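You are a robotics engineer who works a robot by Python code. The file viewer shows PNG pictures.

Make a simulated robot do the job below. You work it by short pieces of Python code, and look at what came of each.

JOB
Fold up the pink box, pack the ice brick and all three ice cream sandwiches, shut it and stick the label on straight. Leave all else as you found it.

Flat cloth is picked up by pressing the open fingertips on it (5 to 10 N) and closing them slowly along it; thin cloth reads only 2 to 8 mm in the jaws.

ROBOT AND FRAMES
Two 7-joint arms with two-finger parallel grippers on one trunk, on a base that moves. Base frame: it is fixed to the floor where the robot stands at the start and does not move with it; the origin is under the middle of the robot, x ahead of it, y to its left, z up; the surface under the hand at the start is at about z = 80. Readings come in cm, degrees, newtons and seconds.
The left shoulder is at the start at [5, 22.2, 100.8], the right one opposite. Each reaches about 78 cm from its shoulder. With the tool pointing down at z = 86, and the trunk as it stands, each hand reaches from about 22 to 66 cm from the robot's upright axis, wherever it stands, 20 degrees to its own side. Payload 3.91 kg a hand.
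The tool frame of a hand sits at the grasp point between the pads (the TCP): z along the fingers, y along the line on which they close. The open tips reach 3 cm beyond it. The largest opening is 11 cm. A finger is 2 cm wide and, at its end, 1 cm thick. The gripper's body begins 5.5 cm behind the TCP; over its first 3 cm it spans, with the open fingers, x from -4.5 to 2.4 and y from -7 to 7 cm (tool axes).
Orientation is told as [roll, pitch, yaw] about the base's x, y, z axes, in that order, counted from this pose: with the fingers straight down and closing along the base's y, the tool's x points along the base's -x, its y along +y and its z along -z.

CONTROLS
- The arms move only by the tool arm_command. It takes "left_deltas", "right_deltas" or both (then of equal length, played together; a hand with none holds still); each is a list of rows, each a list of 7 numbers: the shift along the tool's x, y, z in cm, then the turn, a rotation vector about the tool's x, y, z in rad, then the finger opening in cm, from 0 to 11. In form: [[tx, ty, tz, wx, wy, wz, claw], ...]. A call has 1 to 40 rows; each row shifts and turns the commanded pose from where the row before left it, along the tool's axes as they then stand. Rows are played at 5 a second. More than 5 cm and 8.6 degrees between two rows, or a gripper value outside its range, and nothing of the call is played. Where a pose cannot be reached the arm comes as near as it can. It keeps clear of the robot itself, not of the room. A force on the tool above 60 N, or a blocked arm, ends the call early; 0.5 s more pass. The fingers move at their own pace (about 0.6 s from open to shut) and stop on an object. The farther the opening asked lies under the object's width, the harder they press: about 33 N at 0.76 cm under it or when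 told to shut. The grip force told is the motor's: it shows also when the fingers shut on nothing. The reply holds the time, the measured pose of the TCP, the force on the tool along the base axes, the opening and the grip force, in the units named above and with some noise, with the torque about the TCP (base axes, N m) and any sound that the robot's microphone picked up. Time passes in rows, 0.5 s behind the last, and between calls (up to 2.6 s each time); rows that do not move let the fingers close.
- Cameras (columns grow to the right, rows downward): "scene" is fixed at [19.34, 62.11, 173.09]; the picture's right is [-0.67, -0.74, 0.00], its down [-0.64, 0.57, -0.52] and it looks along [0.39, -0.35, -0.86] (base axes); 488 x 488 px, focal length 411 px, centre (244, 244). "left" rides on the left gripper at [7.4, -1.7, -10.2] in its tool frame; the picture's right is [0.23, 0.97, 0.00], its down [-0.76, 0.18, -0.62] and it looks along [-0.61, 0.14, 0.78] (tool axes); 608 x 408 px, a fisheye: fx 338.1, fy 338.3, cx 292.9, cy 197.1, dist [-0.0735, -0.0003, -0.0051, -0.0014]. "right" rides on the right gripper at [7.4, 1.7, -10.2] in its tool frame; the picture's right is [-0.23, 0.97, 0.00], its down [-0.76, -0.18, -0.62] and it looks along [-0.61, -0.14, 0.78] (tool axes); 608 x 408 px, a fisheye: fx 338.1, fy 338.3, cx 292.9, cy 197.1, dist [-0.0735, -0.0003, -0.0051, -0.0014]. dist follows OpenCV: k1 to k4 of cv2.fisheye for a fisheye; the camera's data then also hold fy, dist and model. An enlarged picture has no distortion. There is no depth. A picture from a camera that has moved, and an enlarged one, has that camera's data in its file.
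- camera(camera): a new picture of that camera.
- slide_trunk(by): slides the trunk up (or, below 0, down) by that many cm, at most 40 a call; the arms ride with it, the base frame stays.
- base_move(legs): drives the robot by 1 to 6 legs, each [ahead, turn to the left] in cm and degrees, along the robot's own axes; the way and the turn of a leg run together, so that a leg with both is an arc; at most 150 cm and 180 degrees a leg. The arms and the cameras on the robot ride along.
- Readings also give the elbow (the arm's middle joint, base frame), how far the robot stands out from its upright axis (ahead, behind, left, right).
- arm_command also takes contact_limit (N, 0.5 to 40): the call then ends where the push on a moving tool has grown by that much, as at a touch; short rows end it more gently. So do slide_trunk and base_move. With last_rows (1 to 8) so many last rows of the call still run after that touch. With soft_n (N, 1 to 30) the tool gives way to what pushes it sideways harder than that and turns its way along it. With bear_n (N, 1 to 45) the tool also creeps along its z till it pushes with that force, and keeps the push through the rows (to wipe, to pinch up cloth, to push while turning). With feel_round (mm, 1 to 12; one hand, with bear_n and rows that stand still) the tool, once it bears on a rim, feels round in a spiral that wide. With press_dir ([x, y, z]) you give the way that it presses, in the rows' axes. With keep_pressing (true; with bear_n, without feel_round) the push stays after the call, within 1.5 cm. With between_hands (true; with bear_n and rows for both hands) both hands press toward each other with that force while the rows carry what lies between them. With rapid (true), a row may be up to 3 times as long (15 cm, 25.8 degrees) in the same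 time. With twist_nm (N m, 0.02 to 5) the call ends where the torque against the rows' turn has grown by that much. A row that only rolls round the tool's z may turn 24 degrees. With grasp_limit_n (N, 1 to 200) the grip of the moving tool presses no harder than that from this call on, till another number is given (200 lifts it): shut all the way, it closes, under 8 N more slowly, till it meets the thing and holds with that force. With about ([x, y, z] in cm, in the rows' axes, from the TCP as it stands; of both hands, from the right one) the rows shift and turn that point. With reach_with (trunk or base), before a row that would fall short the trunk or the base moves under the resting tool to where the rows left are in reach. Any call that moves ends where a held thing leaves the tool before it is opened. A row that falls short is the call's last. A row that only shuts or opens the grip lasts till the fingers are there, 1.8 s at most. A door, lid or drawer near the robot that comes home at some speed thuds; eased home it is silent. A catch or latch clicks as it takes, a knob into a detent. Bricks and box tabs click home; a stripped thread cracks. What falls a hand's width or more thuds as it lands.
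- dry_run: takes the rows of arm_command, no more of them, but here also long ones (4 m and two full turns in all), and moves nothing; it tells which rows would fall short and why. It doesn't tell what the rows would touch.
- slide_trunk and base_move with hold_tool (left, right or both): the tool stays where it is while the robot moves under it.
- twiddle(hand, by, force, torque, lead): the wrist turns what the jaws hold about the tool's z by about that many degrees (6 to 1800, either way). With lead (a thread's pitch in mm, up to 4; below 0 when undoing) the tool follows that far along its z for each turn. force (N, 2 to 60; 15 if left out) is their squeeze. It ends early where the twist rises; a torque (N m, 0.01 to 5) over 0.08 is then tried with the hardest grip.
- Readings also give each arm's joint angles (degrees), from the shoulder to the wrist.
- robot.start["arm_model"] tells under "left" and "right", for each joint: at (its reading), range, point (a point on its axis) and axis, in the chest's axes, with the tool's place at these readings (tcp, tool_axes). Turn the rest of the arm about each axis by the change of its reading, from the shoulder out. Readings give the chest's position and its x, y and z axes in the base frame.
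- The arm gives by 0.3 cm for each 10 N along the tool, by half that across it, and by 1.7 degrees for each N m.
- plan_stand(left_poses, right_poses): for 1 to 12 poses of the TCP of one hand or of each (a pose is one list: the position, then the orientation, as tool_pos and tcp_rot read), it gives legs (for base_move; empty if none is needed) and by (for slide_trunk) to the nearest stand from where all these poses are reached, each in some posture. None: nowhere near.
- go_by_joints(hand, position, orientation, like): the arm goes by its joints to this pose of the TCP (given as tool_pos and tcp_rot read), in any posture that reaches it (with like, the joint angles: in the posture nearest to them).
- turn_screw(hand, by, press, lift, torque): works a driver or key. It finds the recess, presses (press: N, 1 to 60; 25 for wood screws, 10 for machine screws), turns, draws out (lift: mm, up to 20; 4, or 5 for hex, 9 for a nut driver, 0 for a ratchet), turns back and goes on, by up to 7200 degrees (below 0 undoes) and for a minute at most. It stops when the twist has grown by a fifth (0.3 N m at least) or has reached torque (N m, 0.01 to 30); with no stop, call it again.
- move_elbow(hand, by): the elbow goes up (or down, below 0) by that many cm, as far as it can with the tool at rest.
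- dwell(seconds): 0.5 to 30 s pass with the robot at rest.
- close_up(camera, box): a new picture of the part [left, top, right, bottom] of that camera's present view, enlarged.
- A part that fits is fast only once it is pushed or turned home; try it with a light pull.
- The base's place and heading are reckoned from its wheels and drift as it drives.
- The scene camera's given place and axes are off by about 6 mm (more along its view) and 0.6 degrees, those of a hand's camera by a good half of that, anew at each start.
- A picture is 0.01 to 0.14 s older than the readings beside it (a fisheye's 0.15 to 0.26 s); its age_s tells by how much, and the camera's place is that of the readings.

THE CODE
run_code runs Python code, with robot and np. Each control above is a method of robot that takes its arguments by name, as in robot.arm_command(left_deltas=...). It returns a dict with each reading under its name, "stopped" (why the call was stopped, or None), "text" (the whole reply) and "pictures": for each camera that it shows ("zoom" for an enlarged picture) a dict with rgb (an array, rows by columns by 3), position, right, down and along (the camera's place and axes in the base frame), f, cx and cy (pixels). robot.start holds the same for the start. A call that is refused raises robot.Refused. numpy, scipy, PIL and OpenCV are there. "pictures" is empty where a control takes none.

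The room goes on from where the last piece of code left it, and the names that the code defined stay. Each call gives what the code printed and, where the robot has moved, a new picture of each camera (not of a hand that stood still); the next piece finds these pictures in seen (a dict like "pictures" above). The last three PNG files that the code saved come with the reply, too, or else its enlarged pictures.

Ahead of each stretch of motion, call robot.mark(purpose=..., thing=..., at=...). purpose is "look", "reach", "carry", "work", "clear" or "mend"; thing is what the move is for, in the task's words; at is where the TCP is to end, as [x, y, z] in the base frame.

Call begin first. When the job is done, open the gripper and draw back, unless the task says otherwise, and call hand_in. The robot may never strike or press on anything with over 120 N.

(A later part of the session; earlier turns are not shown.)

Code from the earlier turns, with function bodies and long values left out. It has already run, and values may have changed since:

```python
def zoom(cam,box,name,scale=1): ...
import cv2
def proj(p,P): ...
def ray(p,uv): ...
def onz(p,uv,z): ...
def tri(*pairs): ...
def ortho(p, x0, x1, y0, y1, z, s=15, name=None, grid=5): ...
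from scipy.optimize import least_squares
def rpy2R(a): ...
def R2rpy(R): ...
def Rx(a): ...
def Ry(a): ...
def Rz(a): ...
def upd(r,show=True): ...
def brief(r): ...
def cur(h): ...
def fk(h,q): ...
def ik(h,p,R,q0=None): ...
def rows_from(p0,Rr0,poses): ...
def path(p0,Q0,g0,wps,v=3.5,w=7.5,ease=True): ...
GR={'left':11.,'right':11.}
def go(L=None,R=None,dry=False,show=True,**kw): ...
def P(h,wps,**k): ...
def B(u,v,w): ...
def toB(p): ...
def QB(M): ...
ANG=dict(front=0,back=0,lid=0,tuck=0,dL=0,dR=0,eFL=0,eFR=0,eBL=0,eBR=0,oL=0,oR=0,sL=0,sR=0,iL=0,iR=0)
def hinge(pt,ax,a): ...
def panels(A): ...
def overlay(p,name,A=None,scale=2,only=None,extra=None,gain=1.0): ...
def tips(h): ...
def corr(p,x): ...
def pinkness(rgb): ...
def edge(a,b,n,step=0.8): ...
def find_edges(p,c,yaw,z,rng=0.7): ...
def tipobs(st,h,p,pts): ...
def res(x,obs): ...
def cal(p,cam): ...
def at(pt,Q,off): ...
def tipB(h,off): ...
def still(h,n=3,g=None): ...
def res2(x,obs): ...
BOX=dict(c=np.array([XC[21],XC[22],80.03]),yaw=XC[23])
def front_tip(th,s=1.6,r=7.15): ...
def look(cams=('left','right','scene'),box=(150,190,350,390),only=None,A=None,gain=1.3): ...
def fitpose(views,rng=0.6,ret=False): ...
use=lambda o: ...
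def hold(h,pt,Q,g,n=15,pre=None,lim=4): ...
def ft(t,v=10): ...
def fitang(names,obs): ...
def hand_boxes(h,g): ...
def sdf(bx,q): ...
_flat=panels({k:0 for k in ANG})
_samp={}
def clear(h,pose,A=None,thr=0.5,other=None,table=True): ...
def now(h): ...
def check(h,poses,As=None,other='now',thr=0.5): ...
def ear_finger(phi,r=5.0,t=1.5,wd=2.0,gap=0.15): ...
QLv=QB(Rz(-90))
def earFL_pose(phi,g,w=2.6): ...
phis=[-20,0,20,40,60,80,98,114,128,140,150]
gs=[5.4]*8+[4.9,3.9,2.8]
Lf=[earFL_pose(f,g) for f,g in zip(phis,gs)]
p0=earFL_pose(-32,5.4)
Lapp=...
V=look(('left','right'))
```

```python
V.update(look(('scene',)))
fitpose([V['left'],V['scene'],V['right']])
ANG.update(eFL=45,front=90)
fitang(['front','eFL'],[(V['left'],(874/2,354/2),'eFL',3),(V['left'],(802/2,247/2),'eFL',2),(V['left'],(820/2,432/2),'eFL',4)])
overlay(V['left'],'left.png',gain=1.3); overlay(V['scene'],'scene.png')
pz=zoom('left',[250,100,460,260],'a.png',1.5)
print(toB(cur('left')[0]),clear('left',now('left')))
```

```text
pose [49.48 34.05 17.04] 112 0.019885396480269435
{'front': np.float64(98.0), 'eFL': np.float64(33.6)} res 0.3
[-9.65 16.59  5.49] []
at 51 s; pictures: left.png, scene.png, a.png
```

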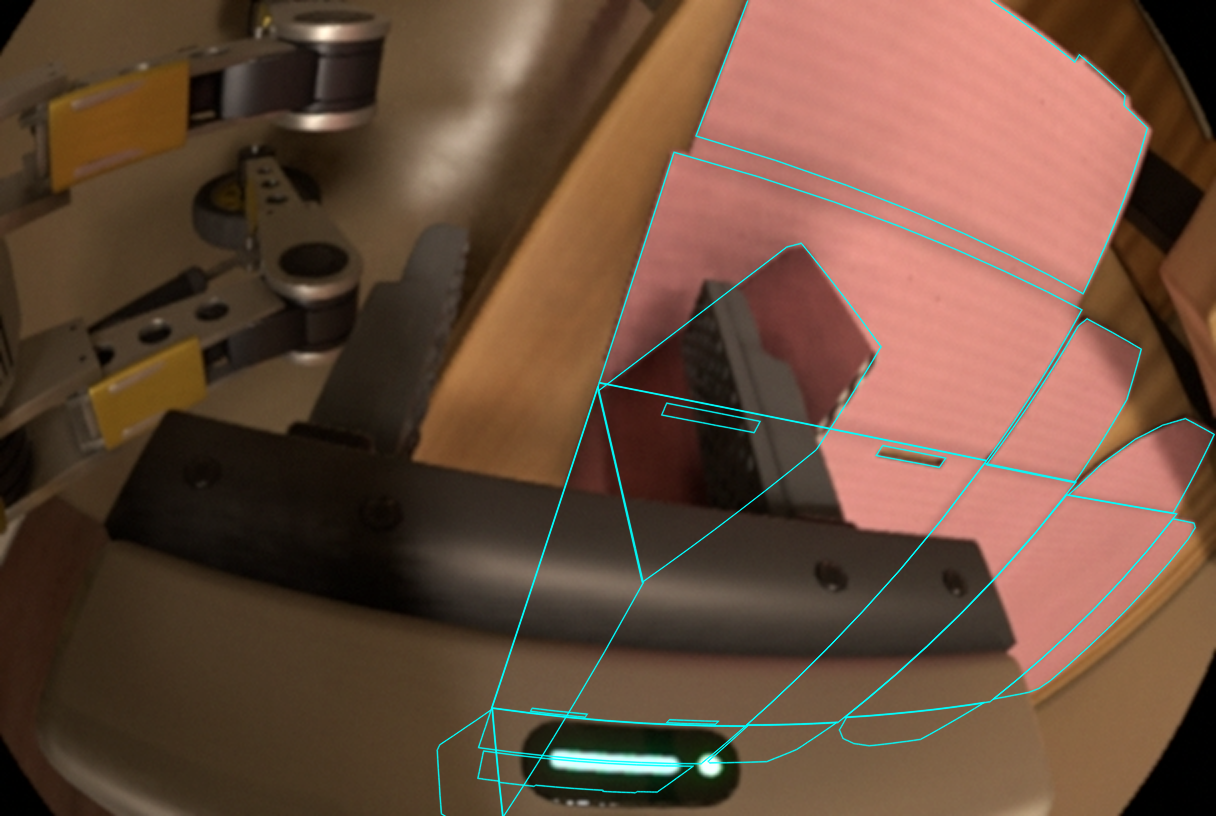

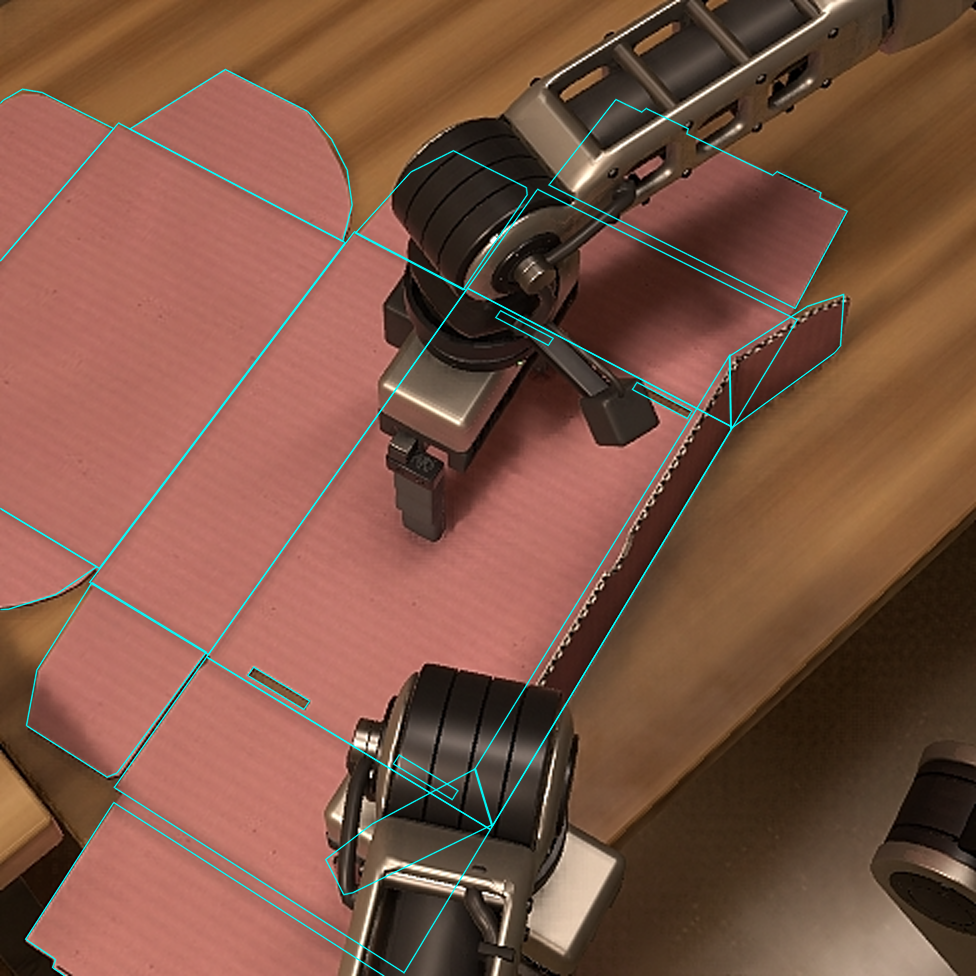

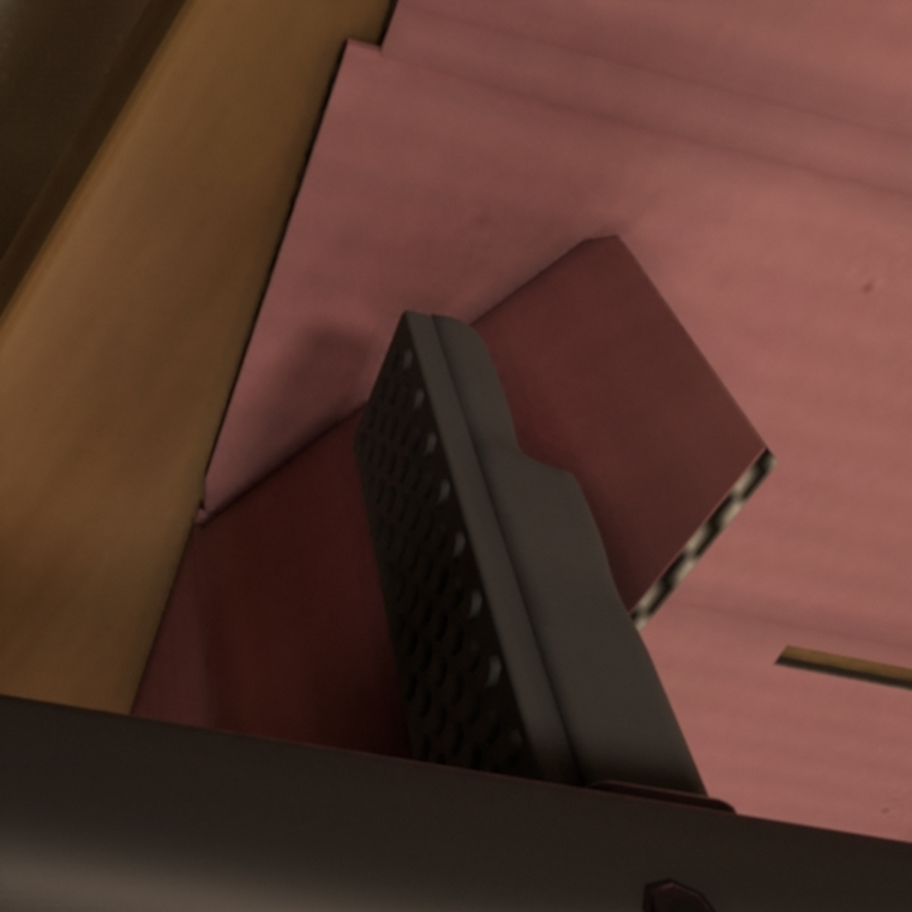

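```python
QLv=QB(Rz(-90))
phis=[45,58,72,86,100,114,128,140,150]; gs=[5.4]*6+[4.9,3.9,2.8]; ws=[2.85,3.1,3.25,3.3,3.3,3.3,3.3,3.3,3.3]
Lf=[earFL_pose(f,g,w) for f,g,w in zip(phis,gs,ws)]
r=go(L=Lf,contact_limit=10)
if not r['stopped']: r=upd(robot.dwell(seconds=2.0))
ANG.update(eFL=150,front=90)
V=look(('left',))
```

```text
t: 52.1 | left_tool_pos: [36.33, 46.95, 86.03] | left_tcp_rot: [0.1, 0.3, -72.7] | left_force: [-1.6, 1.1, 0.0] | left_moment: [0.0, 0.0, 0.08] | left_gripper_width: 5.42 | left_grasp_force: 0.1 | right_tool_pos: [53.49, 30.45, 83.25] | right_tcp_rot: [0.0, -0.2, 17.9] | right_force: [1.7, -2.6, 13.9] | right_still pressing with: 15 | right_moment: [-0.07, 0.01, -0.18] | right_gripper_width: 9.95 | right_grasp_force: 0.1 | left joints allow a turn about the tool's z of: [150.0, -190.0] | stopped in row 2 (left hand): the force on the tool changed by as much as was asked; the commanded pose now lies on the row's line, as far along as the tool got
at 52 s; pictures: scene, left, left.png
```

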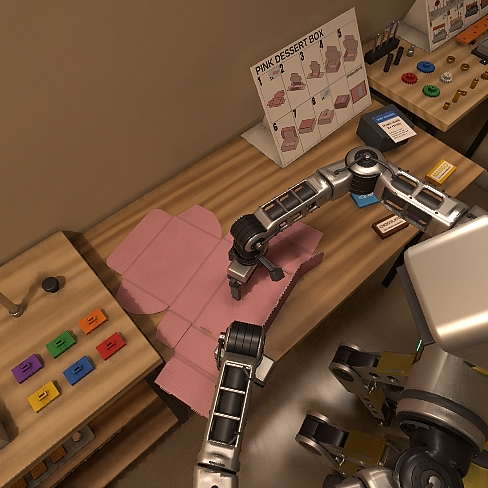

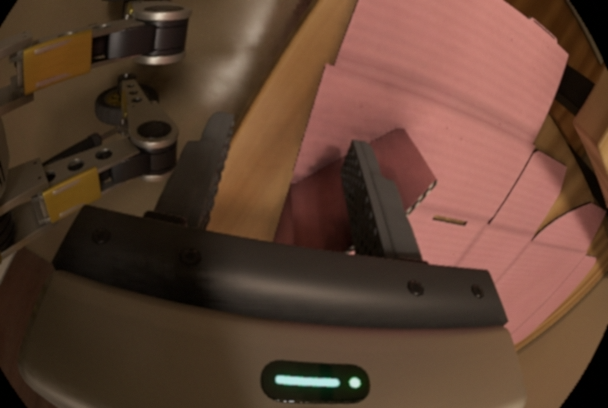

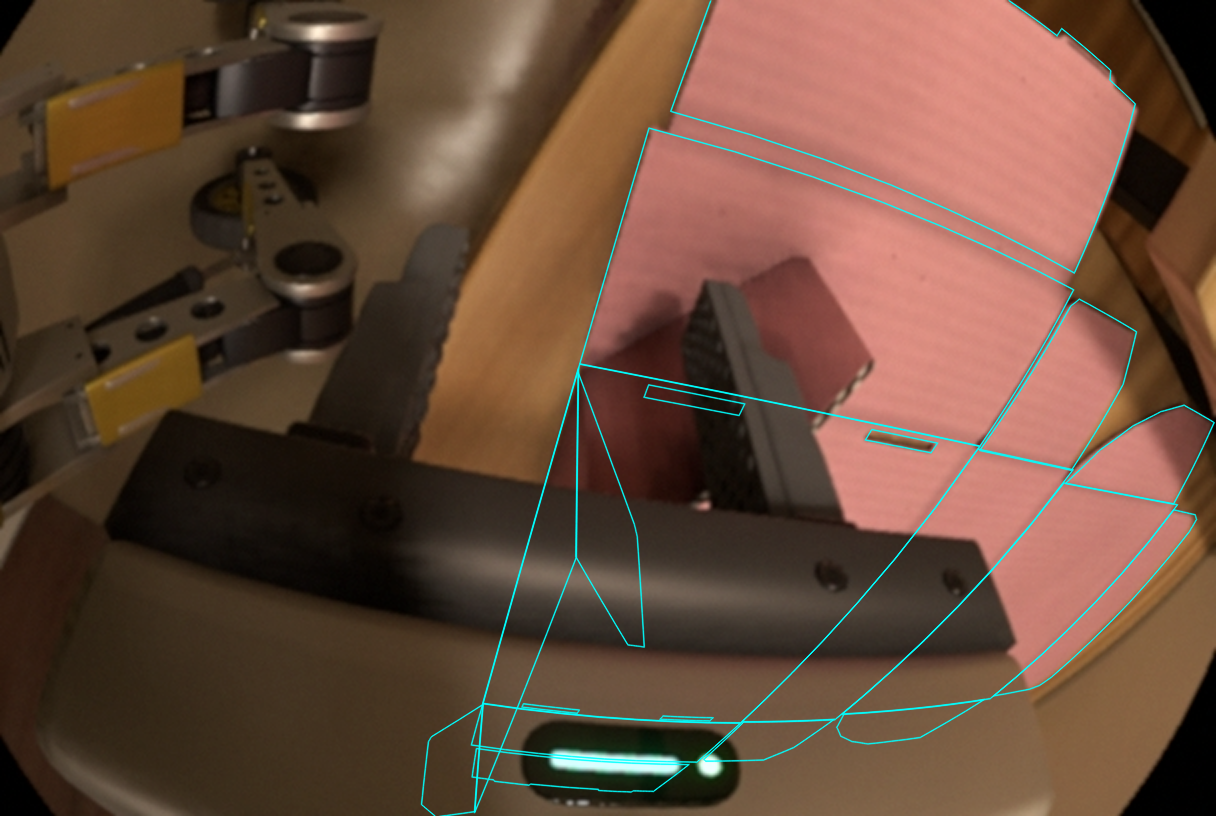

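```python
c=toB(cur('left')[0]); print(c)
def Lv(u,v,w,g): return (B(u,v,w+3),QLv,g)
Lf=[Lv(c[0]-0.15,15.6,3.15,5.4),Lv(c[0]-0.2,14.6,3.25,5.4),Lv(c[0]-0.15,13.6,3.35,5.4),Lv(c[0]+0.2,12.7,3.6,5.4),Lv(-7.7,11.7,3.9,5.4),Lv(-7.1,10.7,4.0,5.0),Lv(-6.8,9.7,4.0,4.2),Lv(-6.8,8.9,4.0,3.3),Lv(-6.95,8.4,4.0,2.6)]
r=go(L=Lf,contact_limit=10)
if not r['stopped']: r=upd(robot.dwell(seconds=2.0))
ANG.update(eFL=150,front=90)
V=look(('left',))
```

```text
[-8.79 16.19  6.  ]
t: 56.0 | left_tool_pos: [40.37, 39.99, 87.01] | left_tcp_rot: [0.1, 0.0, -73.5] | left_force: [-0.5, 0.7, 0.2] | left_moment: [0.03, 0.01, 0.03] | left_gripper_width: 2.6 | left_grasp_force: 0.6 | right_tool_pos: [53.49, 30.45, 83.25] | right_tcp_rot: [0.0, -0.3, 18.1] | right_force: [1.6, -1.6, 14.6] | right_still pressing with: 15 | right_moment: [-0.08, -0.01, -0.1] | right_gripper_width: 9.95 | right_grasp_force: 0.0 | left joints allow a turn about the tool's z of: [150.0, -180.0]
t: 58.0 | left_tool_pos: [40.37, 39.97, 87.02] | left_tcp_rot: [0.1, 0.0, -73.5] | left_force: [0.1, 0.6, -0.4] | left_mean force: [0.04, 0.48, 0.06] | left_moment: [0.0, -0.04, -0.02] | left_gripper_width: 2.6 | left_grasp_force: 0.9 | right_tool_pos: [53.49, 30.45, 83.25] | right_tcp_rot: [0.0, -0.3, 18.1] | right_force: [1.8, -1.6, 14.1] | right_mean force: [1.75, -1.34, 14.63] | right_still pressing with: 15 | right_moment: [-0.09, -0.07, -0.12] | right_gripper_width: 9.95 | right_grasp_force: 0.0
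at 58 s; pictures: scene, left, left.png
```

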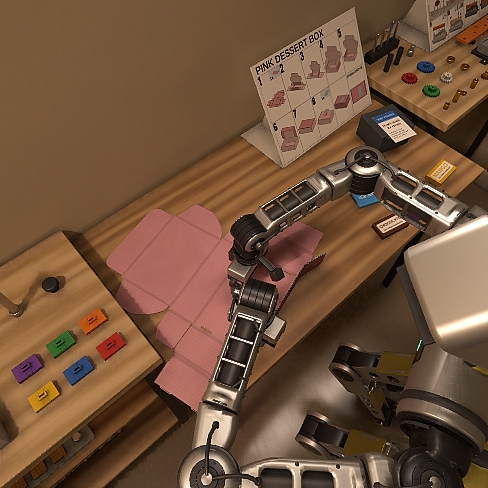

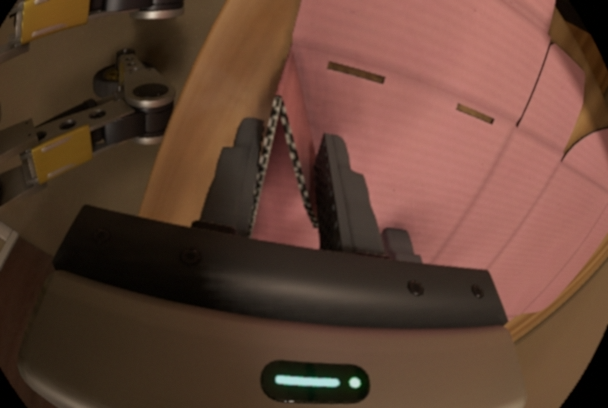

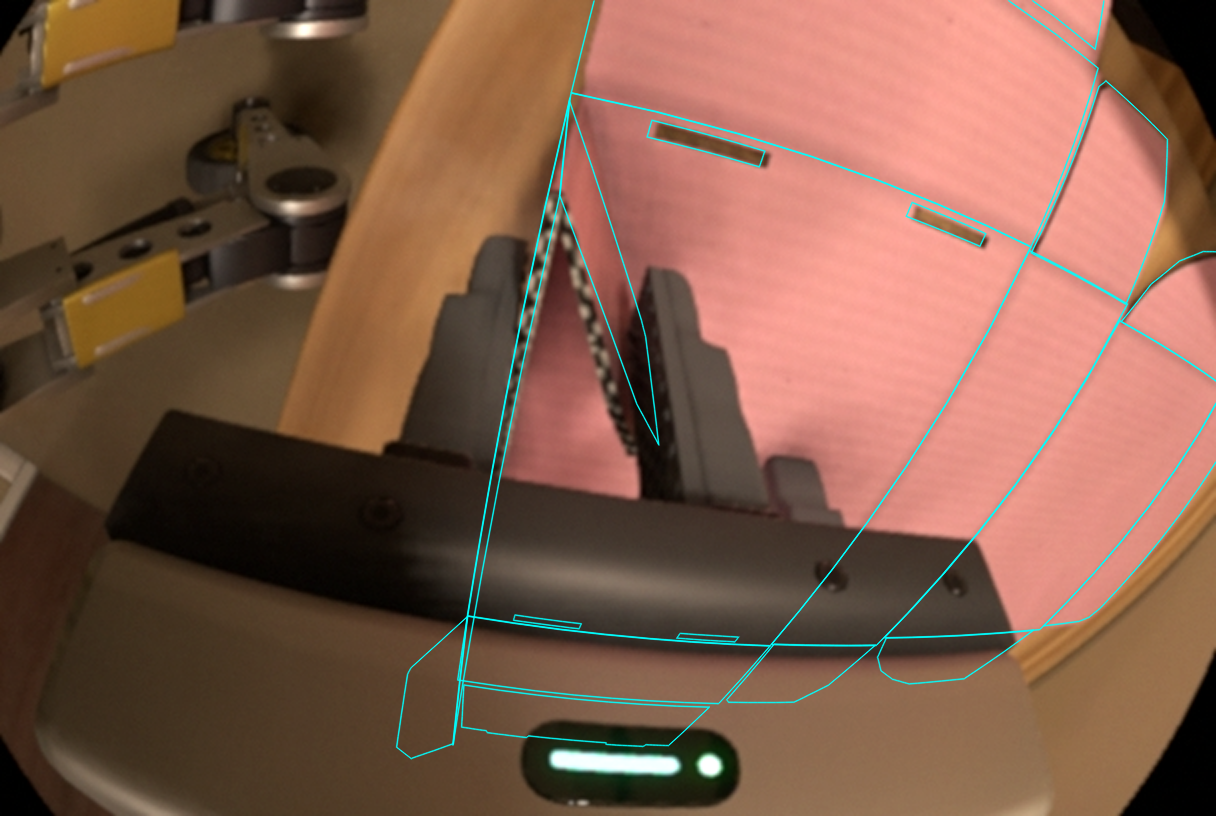

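```python
Lf=[Lv(-7.2,9.6,4.0,4.4),Lv(-7.4,11.6,4.2,5.4),Lv(-7.6,13.8,5.0,5.4),Lv(-7.0,16.0,7.5,5.0),Lv(-4.5,17.5,9.5,4.0),Lv(-1.0,18,10,3.0),Lv(2.0,18,10,2.0)]
robot.mark(purpose='clear',thing='pink box left front ear',at=[float(x) for x in Lf[-1][0]])
r=go(L=Lf)
ANG.update(eFL=90,front=86)
V=look(('left','scene'),box=(130,230,330,430))
```

```text
t: 59.9 | left_tool_pos: [46.01, 52.06, 92.85] | left_tcp_rot: [-0.1, -0.2, -72.8] | left_force: [-0.2, -0.7, 0.1] | left_moment: [0.01, -0.04, 0.01] | left_gripper_width: 2.02 | left_grasp_force: 0.0 | right_tool_pos: [53.49, 30.46, 83.25] | right_tcp_rot: [0.0, -0.3, 18.1] | right_force: [1.6, -1.8, 13.8] | right_still pressing with: 15 | right_moment: [-0.12, 0.03, -0.17] | right_gripper_width: 9.95 | right_grasp_force: 0.2 | left joints allow a turn about the tool's z of: [130.0, -210.0]
at 60 s; pictures: scene, left, left.png, scene.png
```

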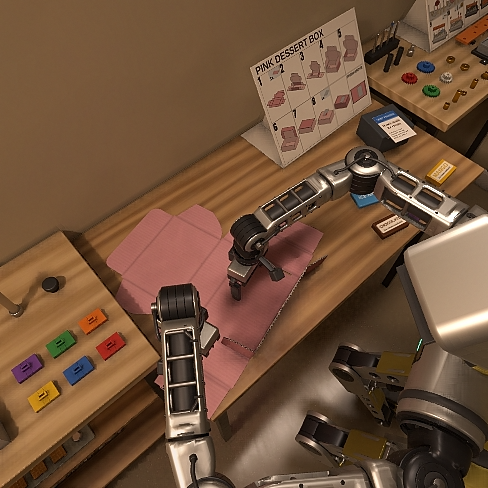

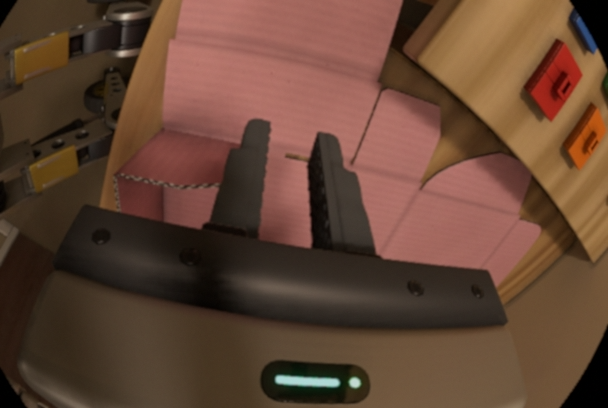

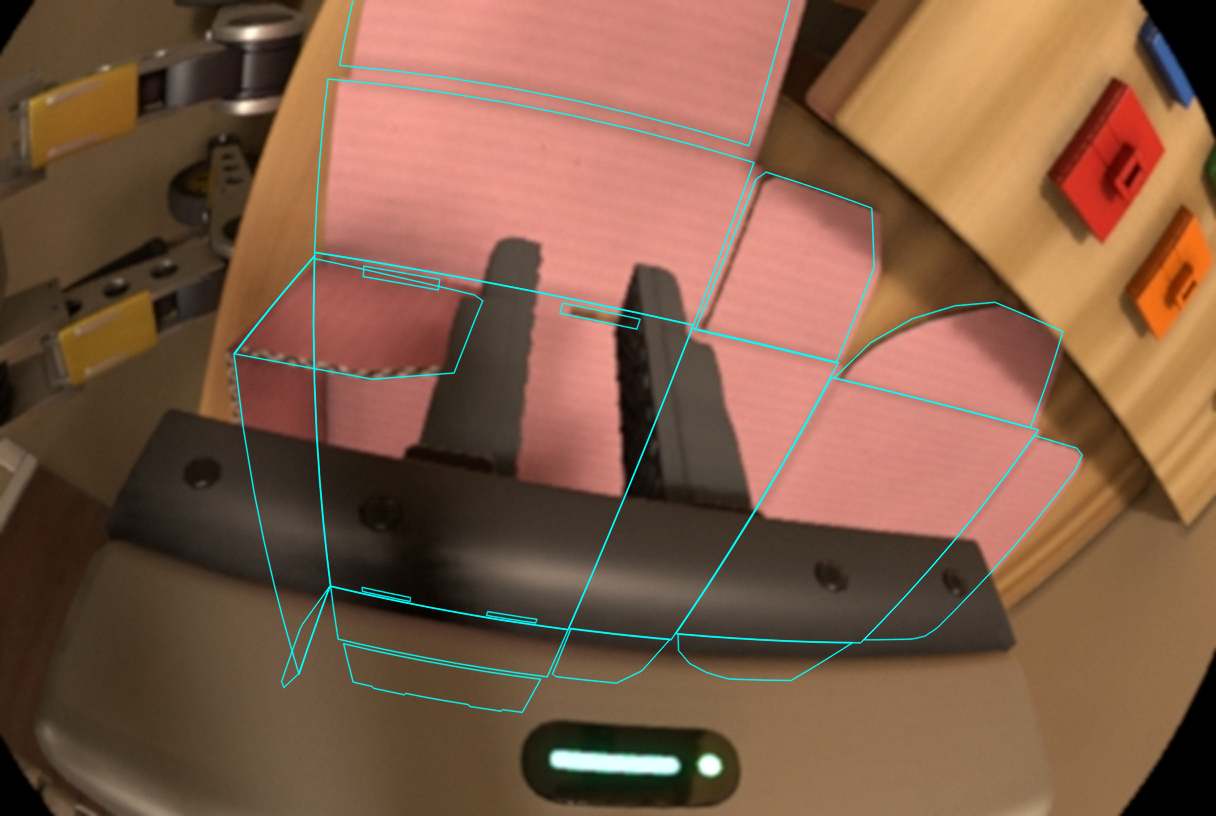

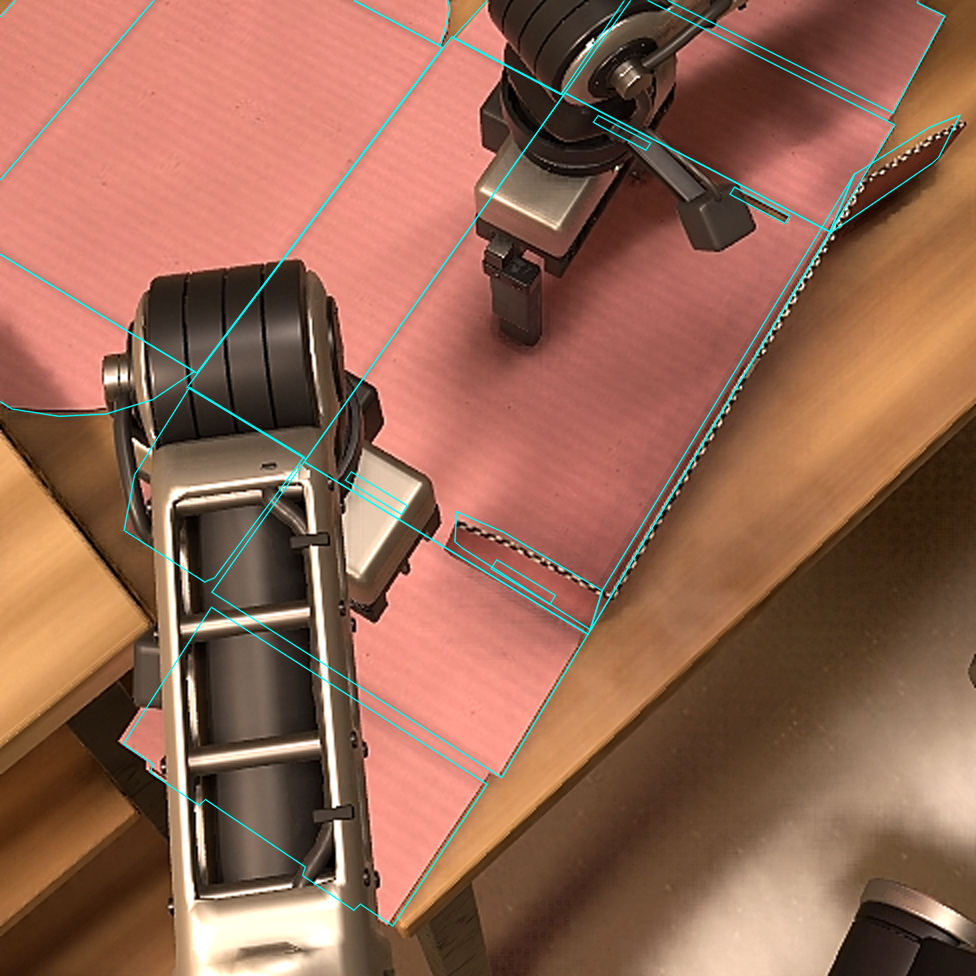

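```python
fitpose([V['scene']])
fitang(['front','eFL','eFR'],[(V['scene'],(611/2,596/2),'front',1),(V['scene'],(866/2,184/2),'front',2),(V['scene'],(459/2,525/2),'eFL',3),(V['scene'],(963/2,123/2),'eFR',3)])
print('corner',tri((V['scene'],(150/2,622/2)),(V['left'],(836/2,123/2))))
print('edge',onz(V['scene'],(0,408/2),86),onz(V['scene'],(150/2,622/2),86), onz(V['left'],(1186/2,525/2),86))
print('table front-left',onz(V['scene'],(403/2,928/2),80),onz(V['scene'],(975/2,436/2),80),'left edge',onz(V['left'],(785/2,100/2),80))
for q in [(7.3,27.25),(-7.3,27.25),(13.3,19.4),(8.6,19.4),(22,17.4),(27.5,17.4),(-7.3,-27.25)]: print(q,B(*q,0))
```

```text
pose [49.55 34.08 16.74] 29 0.01249372473198947
{'front': np.float64(80.4), 'eFL': np.float64(85.2), 'eFR': np.float64(-21.4)} res 0.13
corner (array([49.41, 58.47, 88.08]), [0.05, 0.05])
edge [62.8  57.74 86.  ] [50.14 58.34 86.  ] [93.13 58.44 86.  ]
table front-left [34.21 57.68 80.  ] [32.97 22.66 80.  ] left edge [50.97 57.86 80.  ]
(7.3, 27.25) [48.7  62.28 80.03]
(-7.3, 27.25) [34.71 58.07 80.03]
(13.3, 19.4) [56.7  56.49 80.03]
(8.6, 19.4) [52.2  55.13 80.03]
(22, 17.4) [65.61 57.08 80.03]
(27.5, 17.4) [70.88 58.66 80.03]
(-7.3, -27.25) [50.41  5.88 80.03]
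at 60 s; pictures: none, as the robot has not moved
```

```python
p,Q=cur('right'); dd=np.array([-1.0,-4.8,0])
robot.mark(purpose='work',thing='pink box (slide it clear of the next table)',at=[float(x) for x in p+dd])
rows=[[*(Q.T@dd*f),0,0,0,10] for f in(0.12,0.24,0.28,0.24,0.12,0,0)]
rows=[[float(x) for x in r] for r in rows]
r=upd(robot.arm_command(right_deltas=rows,bear_n=15,keep_pressing=True))
BOX['c'][:2]+=(cur('right')[0]-p)[:2]
V=look(('left','right','scene'),box=(150,190,350,390))
fitpose([V['scene'],V['left'],V['right']])
for c in V: overlay(V[c],c+'.png',gain=1.3)
```

```text
t: 61.5 | left_tool_pos: [45.97, 52.2, 93.0] | left_tcp_rot: [0.0, -0.2, -72.8] | left_force: [0.0, 0.0, -0.2] | left_mean force: [-0.09, -0.2, -0.26] | left_moment: [-0.01, -0.01, 0.0] | left_gripper_width: 2.02 | left_grasp_force: 0.0 | right_tool_pos: [52.4, 25.95, 83.26] | right_tcp_rot: [-0.1, -0.5, 18.7] | right_force: [2.7, 5.7, 15.2] | right_mean force: [1.87, 5.02, 13.39] | right_still pressing with: 15 | right_moment: [-0.14, -0.05, 0.05] | right_gripper_width: 9.91 | right_grasp_force: 0.0 | right joints allow a turn about the tool's z of: [280.0, -50.0]
pose [50.8  31.26 22.82] 4 0.043256494928751936
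at 61 s; pictures: scene, right, left.png, right.png, scene.png
```

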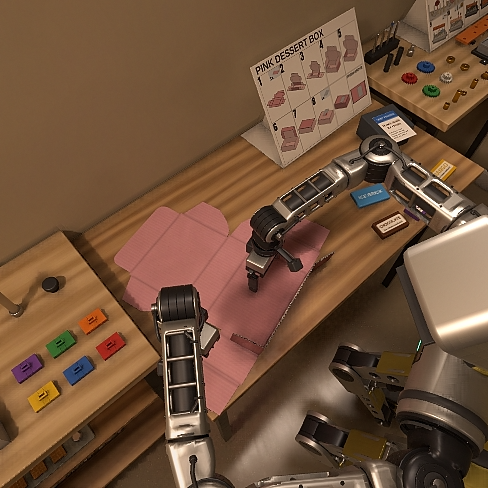

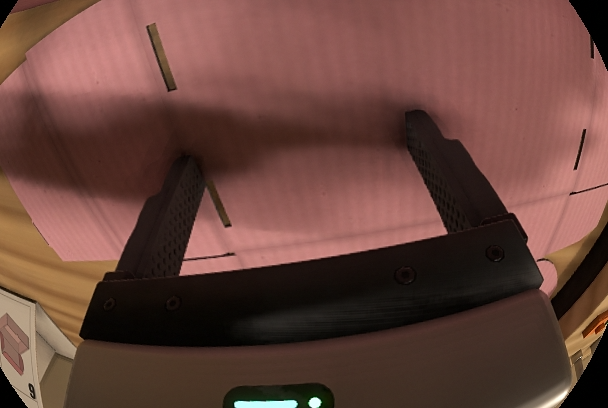

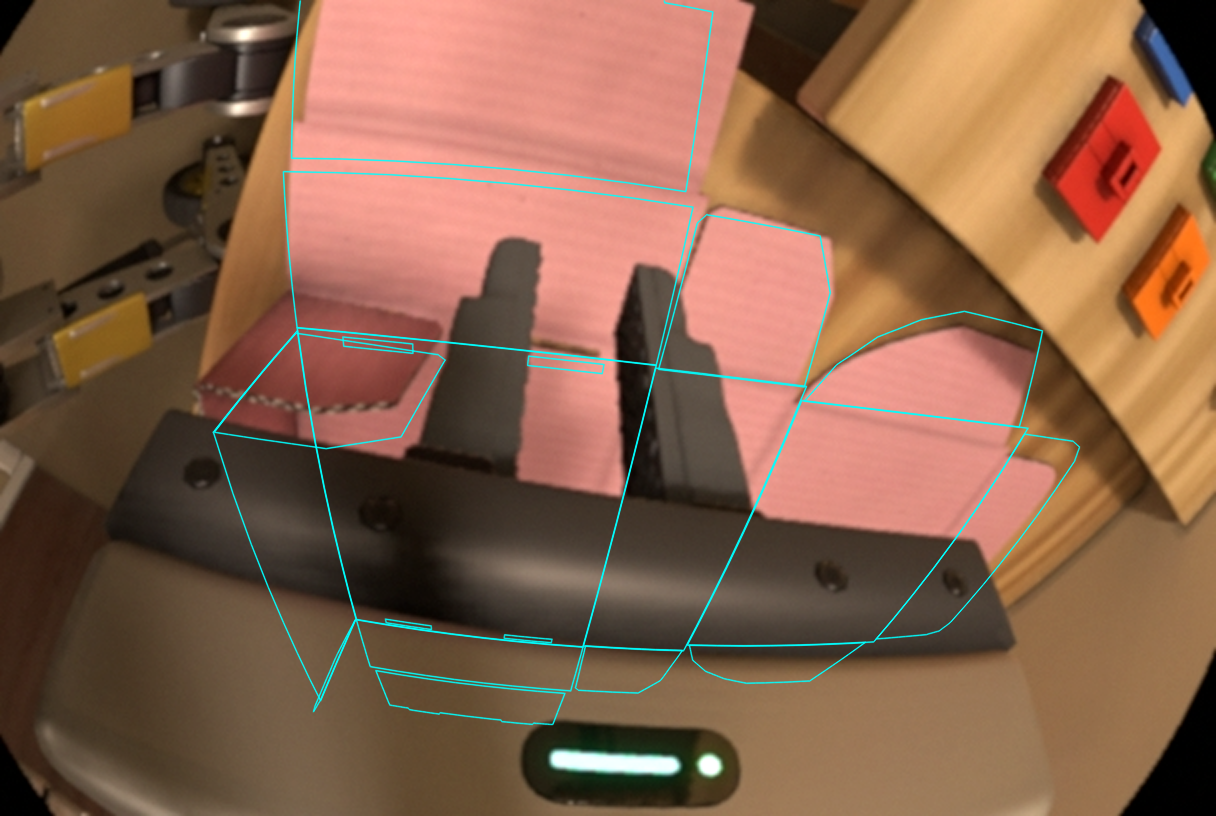

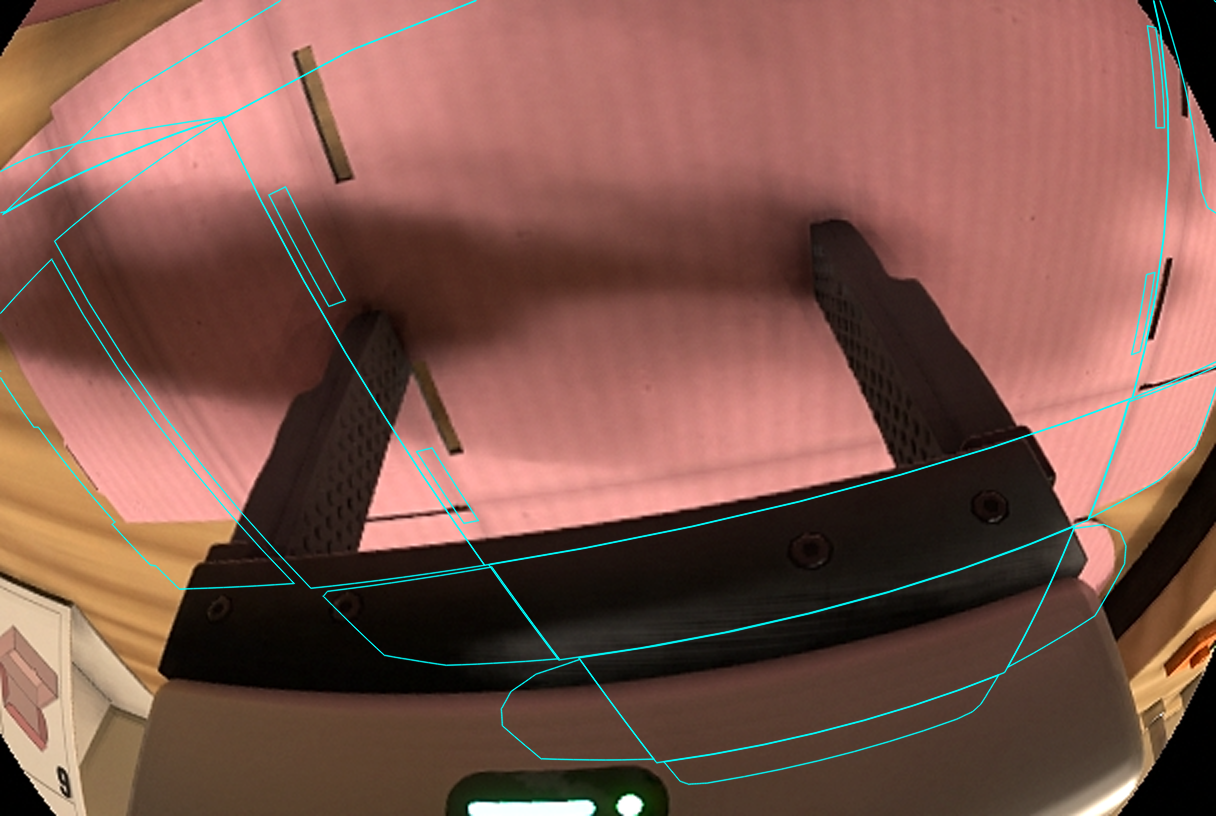

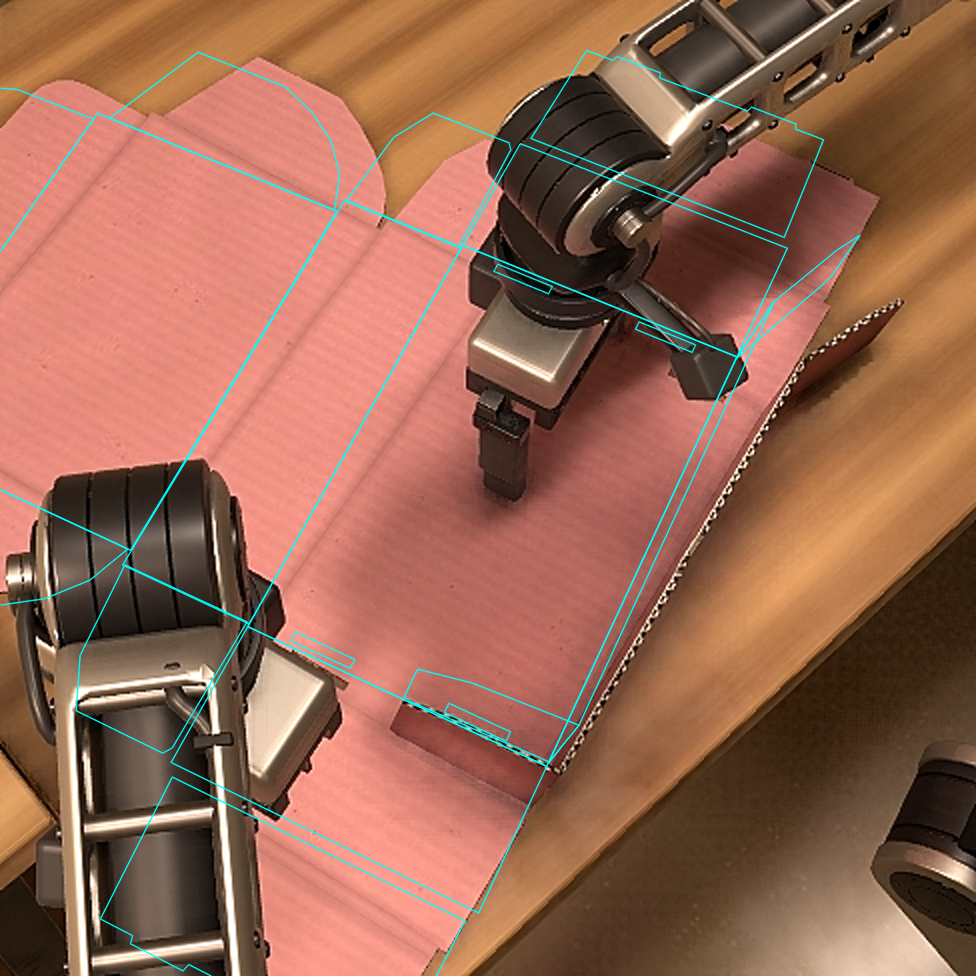

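```python
def posefrom(obs):
    Pw=np.array([onz(p,uv,80.03+(b[2] if len(b)>2 else 0.2))[:2] for p,uv,b in obs]); Pb=np.array([b[:2] for p,uv,b in obs],float)
    f=lambda x:(Pb@Rz(x[2])[:2,:2].T+x[:2]-Pw).ravel()
    s=least_squares(f,[*BOX['c'][:2],BOX['yaw']]); BOX['c'][:2]=s.x[:2]; BOX['yaw']=s.x[2]; print(s.x,abs(s.fun).max())
posefrom([(V['scene'],(257/2,57/2),(27.5,-17.4)),(V['scene'],(879/2,197/2),(-7.28,-27.25)),(V['scene'],(150/2,114/2),(30.5,-11.15))])
fitpose([V['scene'],V['left'],V['right']],0.4)
fitang(['front','eFL','eFR'],[(V['scene'],(558/2,771/2),'front',1),(V['scene'],(805/2,364/2),'front',2),(V['scene'],(404/2,704/2),'eFL',3),(V['scene'],(902/2,301/2),'eFR',3)])
for c in ('left','scene'): overlay(V[c],c+'.png',gain=1.3)
for q in [(7.3,27.25),(-7.3,27.25),(13.3,19.4),(8.6,19.4),(12.5,21.8),(-7.3,-27.25)]: print(q,B(*q,0))
print(tipB('right',(0,0,3)))
```

```text
[48.84 32.05 17.36] 0.10896040666209927
pose [48.88 31.99 17.03] 116 0.05919785877004102
{'front': np.float64(81.2), 'eFL': np.float64(83.9), 'eFR': np.float64(-21.9)} res 0.21
(7.3, 27.25) [47.88 60.19 80.03]
(-7.3, 27.25) [33.92 55.91 80.03]
(13.3, 19.4) [55.92 54.44 80.03]
(8.6, 19.4) [51.42 53.06 80.03]
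(12.5, 21.8) [54.45 56.5  80.03]
(-7.3, -27.25) [49.89  3.8  80.03]
[ 1.62 -6.81  0.23]
at 61 s; pictures: left.png, scene.png
```

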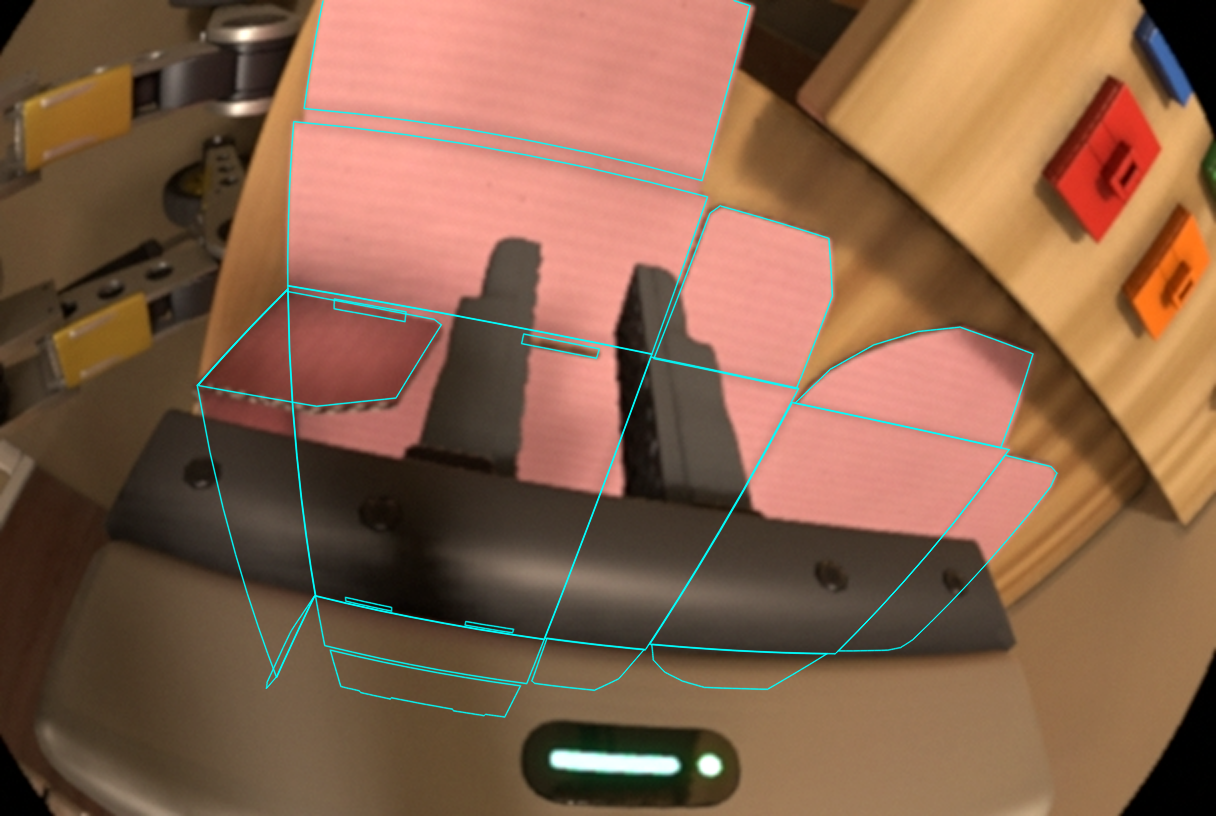

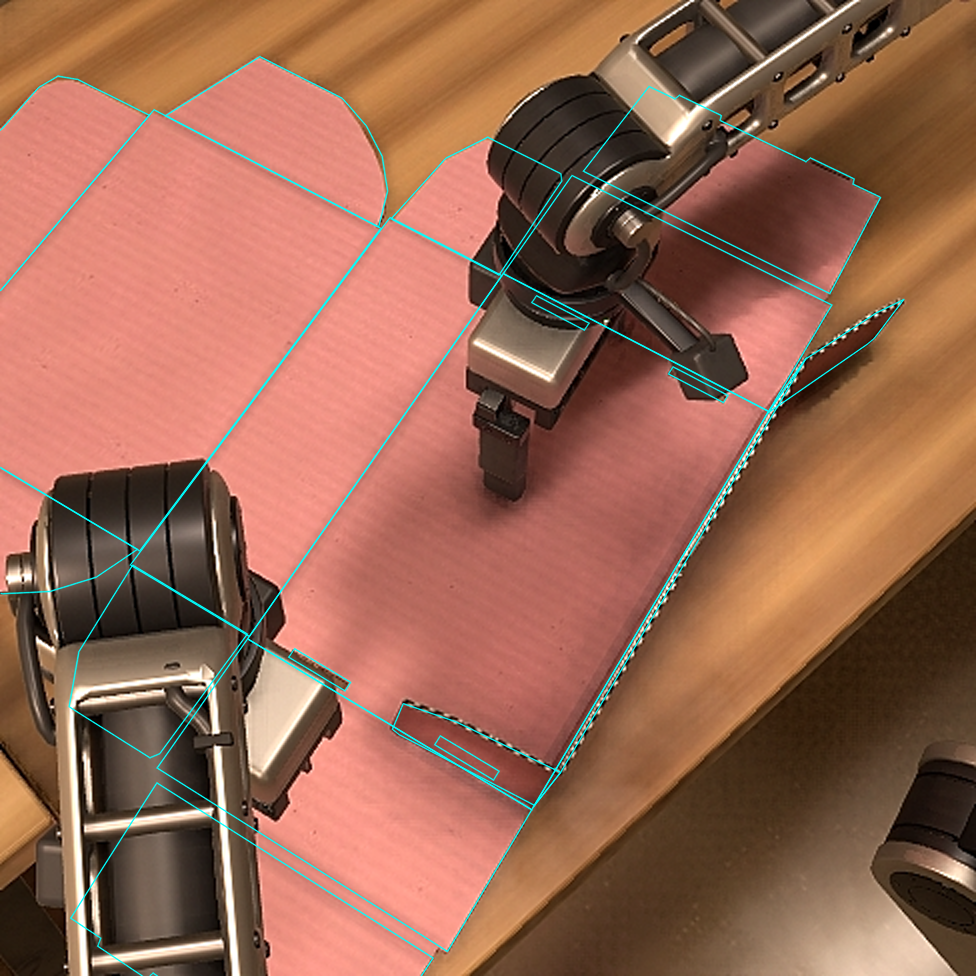

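```python
QLe=QB(Rx(-8))
print(Rz(-BOX['yaw'])@QLe)
g=8.4; OUT=(0,g/2,3)
Lapp=P('left',[(at((10.6,19.6,5.5),QLe,OUT),QLe,g,11),(at((10.8,20.1,0.8),QLe,OUT),QLe,g,3)])
check('left',Lapp[::3]+[Lapp[-1]])
r=go(L=Lapp,dry=True)
```

```text
[[-1.   -0.    0.  ]
 [ 0.    0.99 -0.14]
 [ 0.   -0.14 -0.99]]
0 [ 3.8 19.8 12.6] 2.6  []
1 [ 5.8 18.6 11.5] 4.3  []
2 [ 7.9 17.4 10.5] 6.1  []
3 [ 9.9 16.3  9.4] 7.8  []
4 [10.7 16.2  5.9] 8.4  []
5 [10.8 16.4  4.4] 8.4  []
dry: every row is in reach
at 61 s; pictures: scene
```

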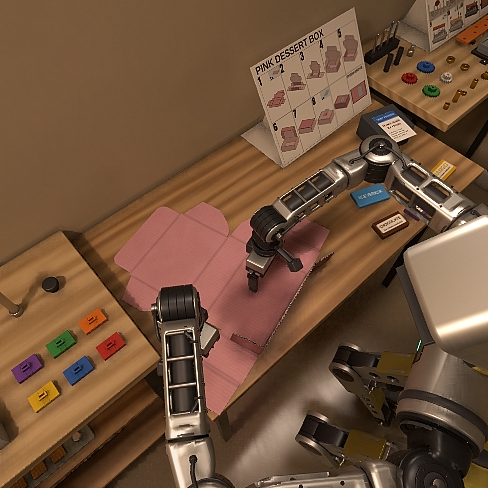

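```python
QLe=QB(Rx(-2.8)); g=9.0; OUT=(0,g/2,3)
Lapp=P('left',[(at((10.6,19.8,4.5),QLe,OUT),QLe,g,11),(at((10.8,20.1,0.7),QLe,OUT),QLe,g,3)])
robot.mark(purpose='reach',thing='pink box left back ear',at=[float(x) for x in at((10.8,20.1,0),QLe,OUT)])
go(L=Lapp,show=False)
r=go(L=P('left',[(at((10.8,20.1,-0.6),QLe,OUT),QLe,g,6)]),contact_limit=2.5)
print(tipB('left',OUT))
V=look(('left',))
pz=zoom('left',[340,110,480,250],'a.png',1.3)
```

```text
t: 66.1 | left_tool_pos: [54.54, 50.07, 83.36] | left_tcp_rot: [-2.6, 0.0, 17.1] | left_force: [-0.6, -0.2, 0.5] | left_moment: [-0.03, -0.01, 0.04] | left_gripper_width: 9.01 | left_grasp_force: 0.1 | right_tool_pos: [52.45, 25.91, 83.45] | right_tcp_rot: [-0.1, -0.4, 18.7] | right_force: [1.2, 5.3, 14.6] | right_still pressing with: 15 | right_moment: [-0.18, 0.01, 0.05] | right_gripper_width: 9.95 | right_grasp_force: 0.0 | left joints allow a turn about the tool's z of: [210.0, -130.0] | stopped in row 5 (left hand): the force on the tool changed by as much as was asked; the commanded pose now lies on the row's line, as far along as the tool got
[10.7  19.99  0.13]
at 66 s; pictures: scene, left, left.png, a.png
```

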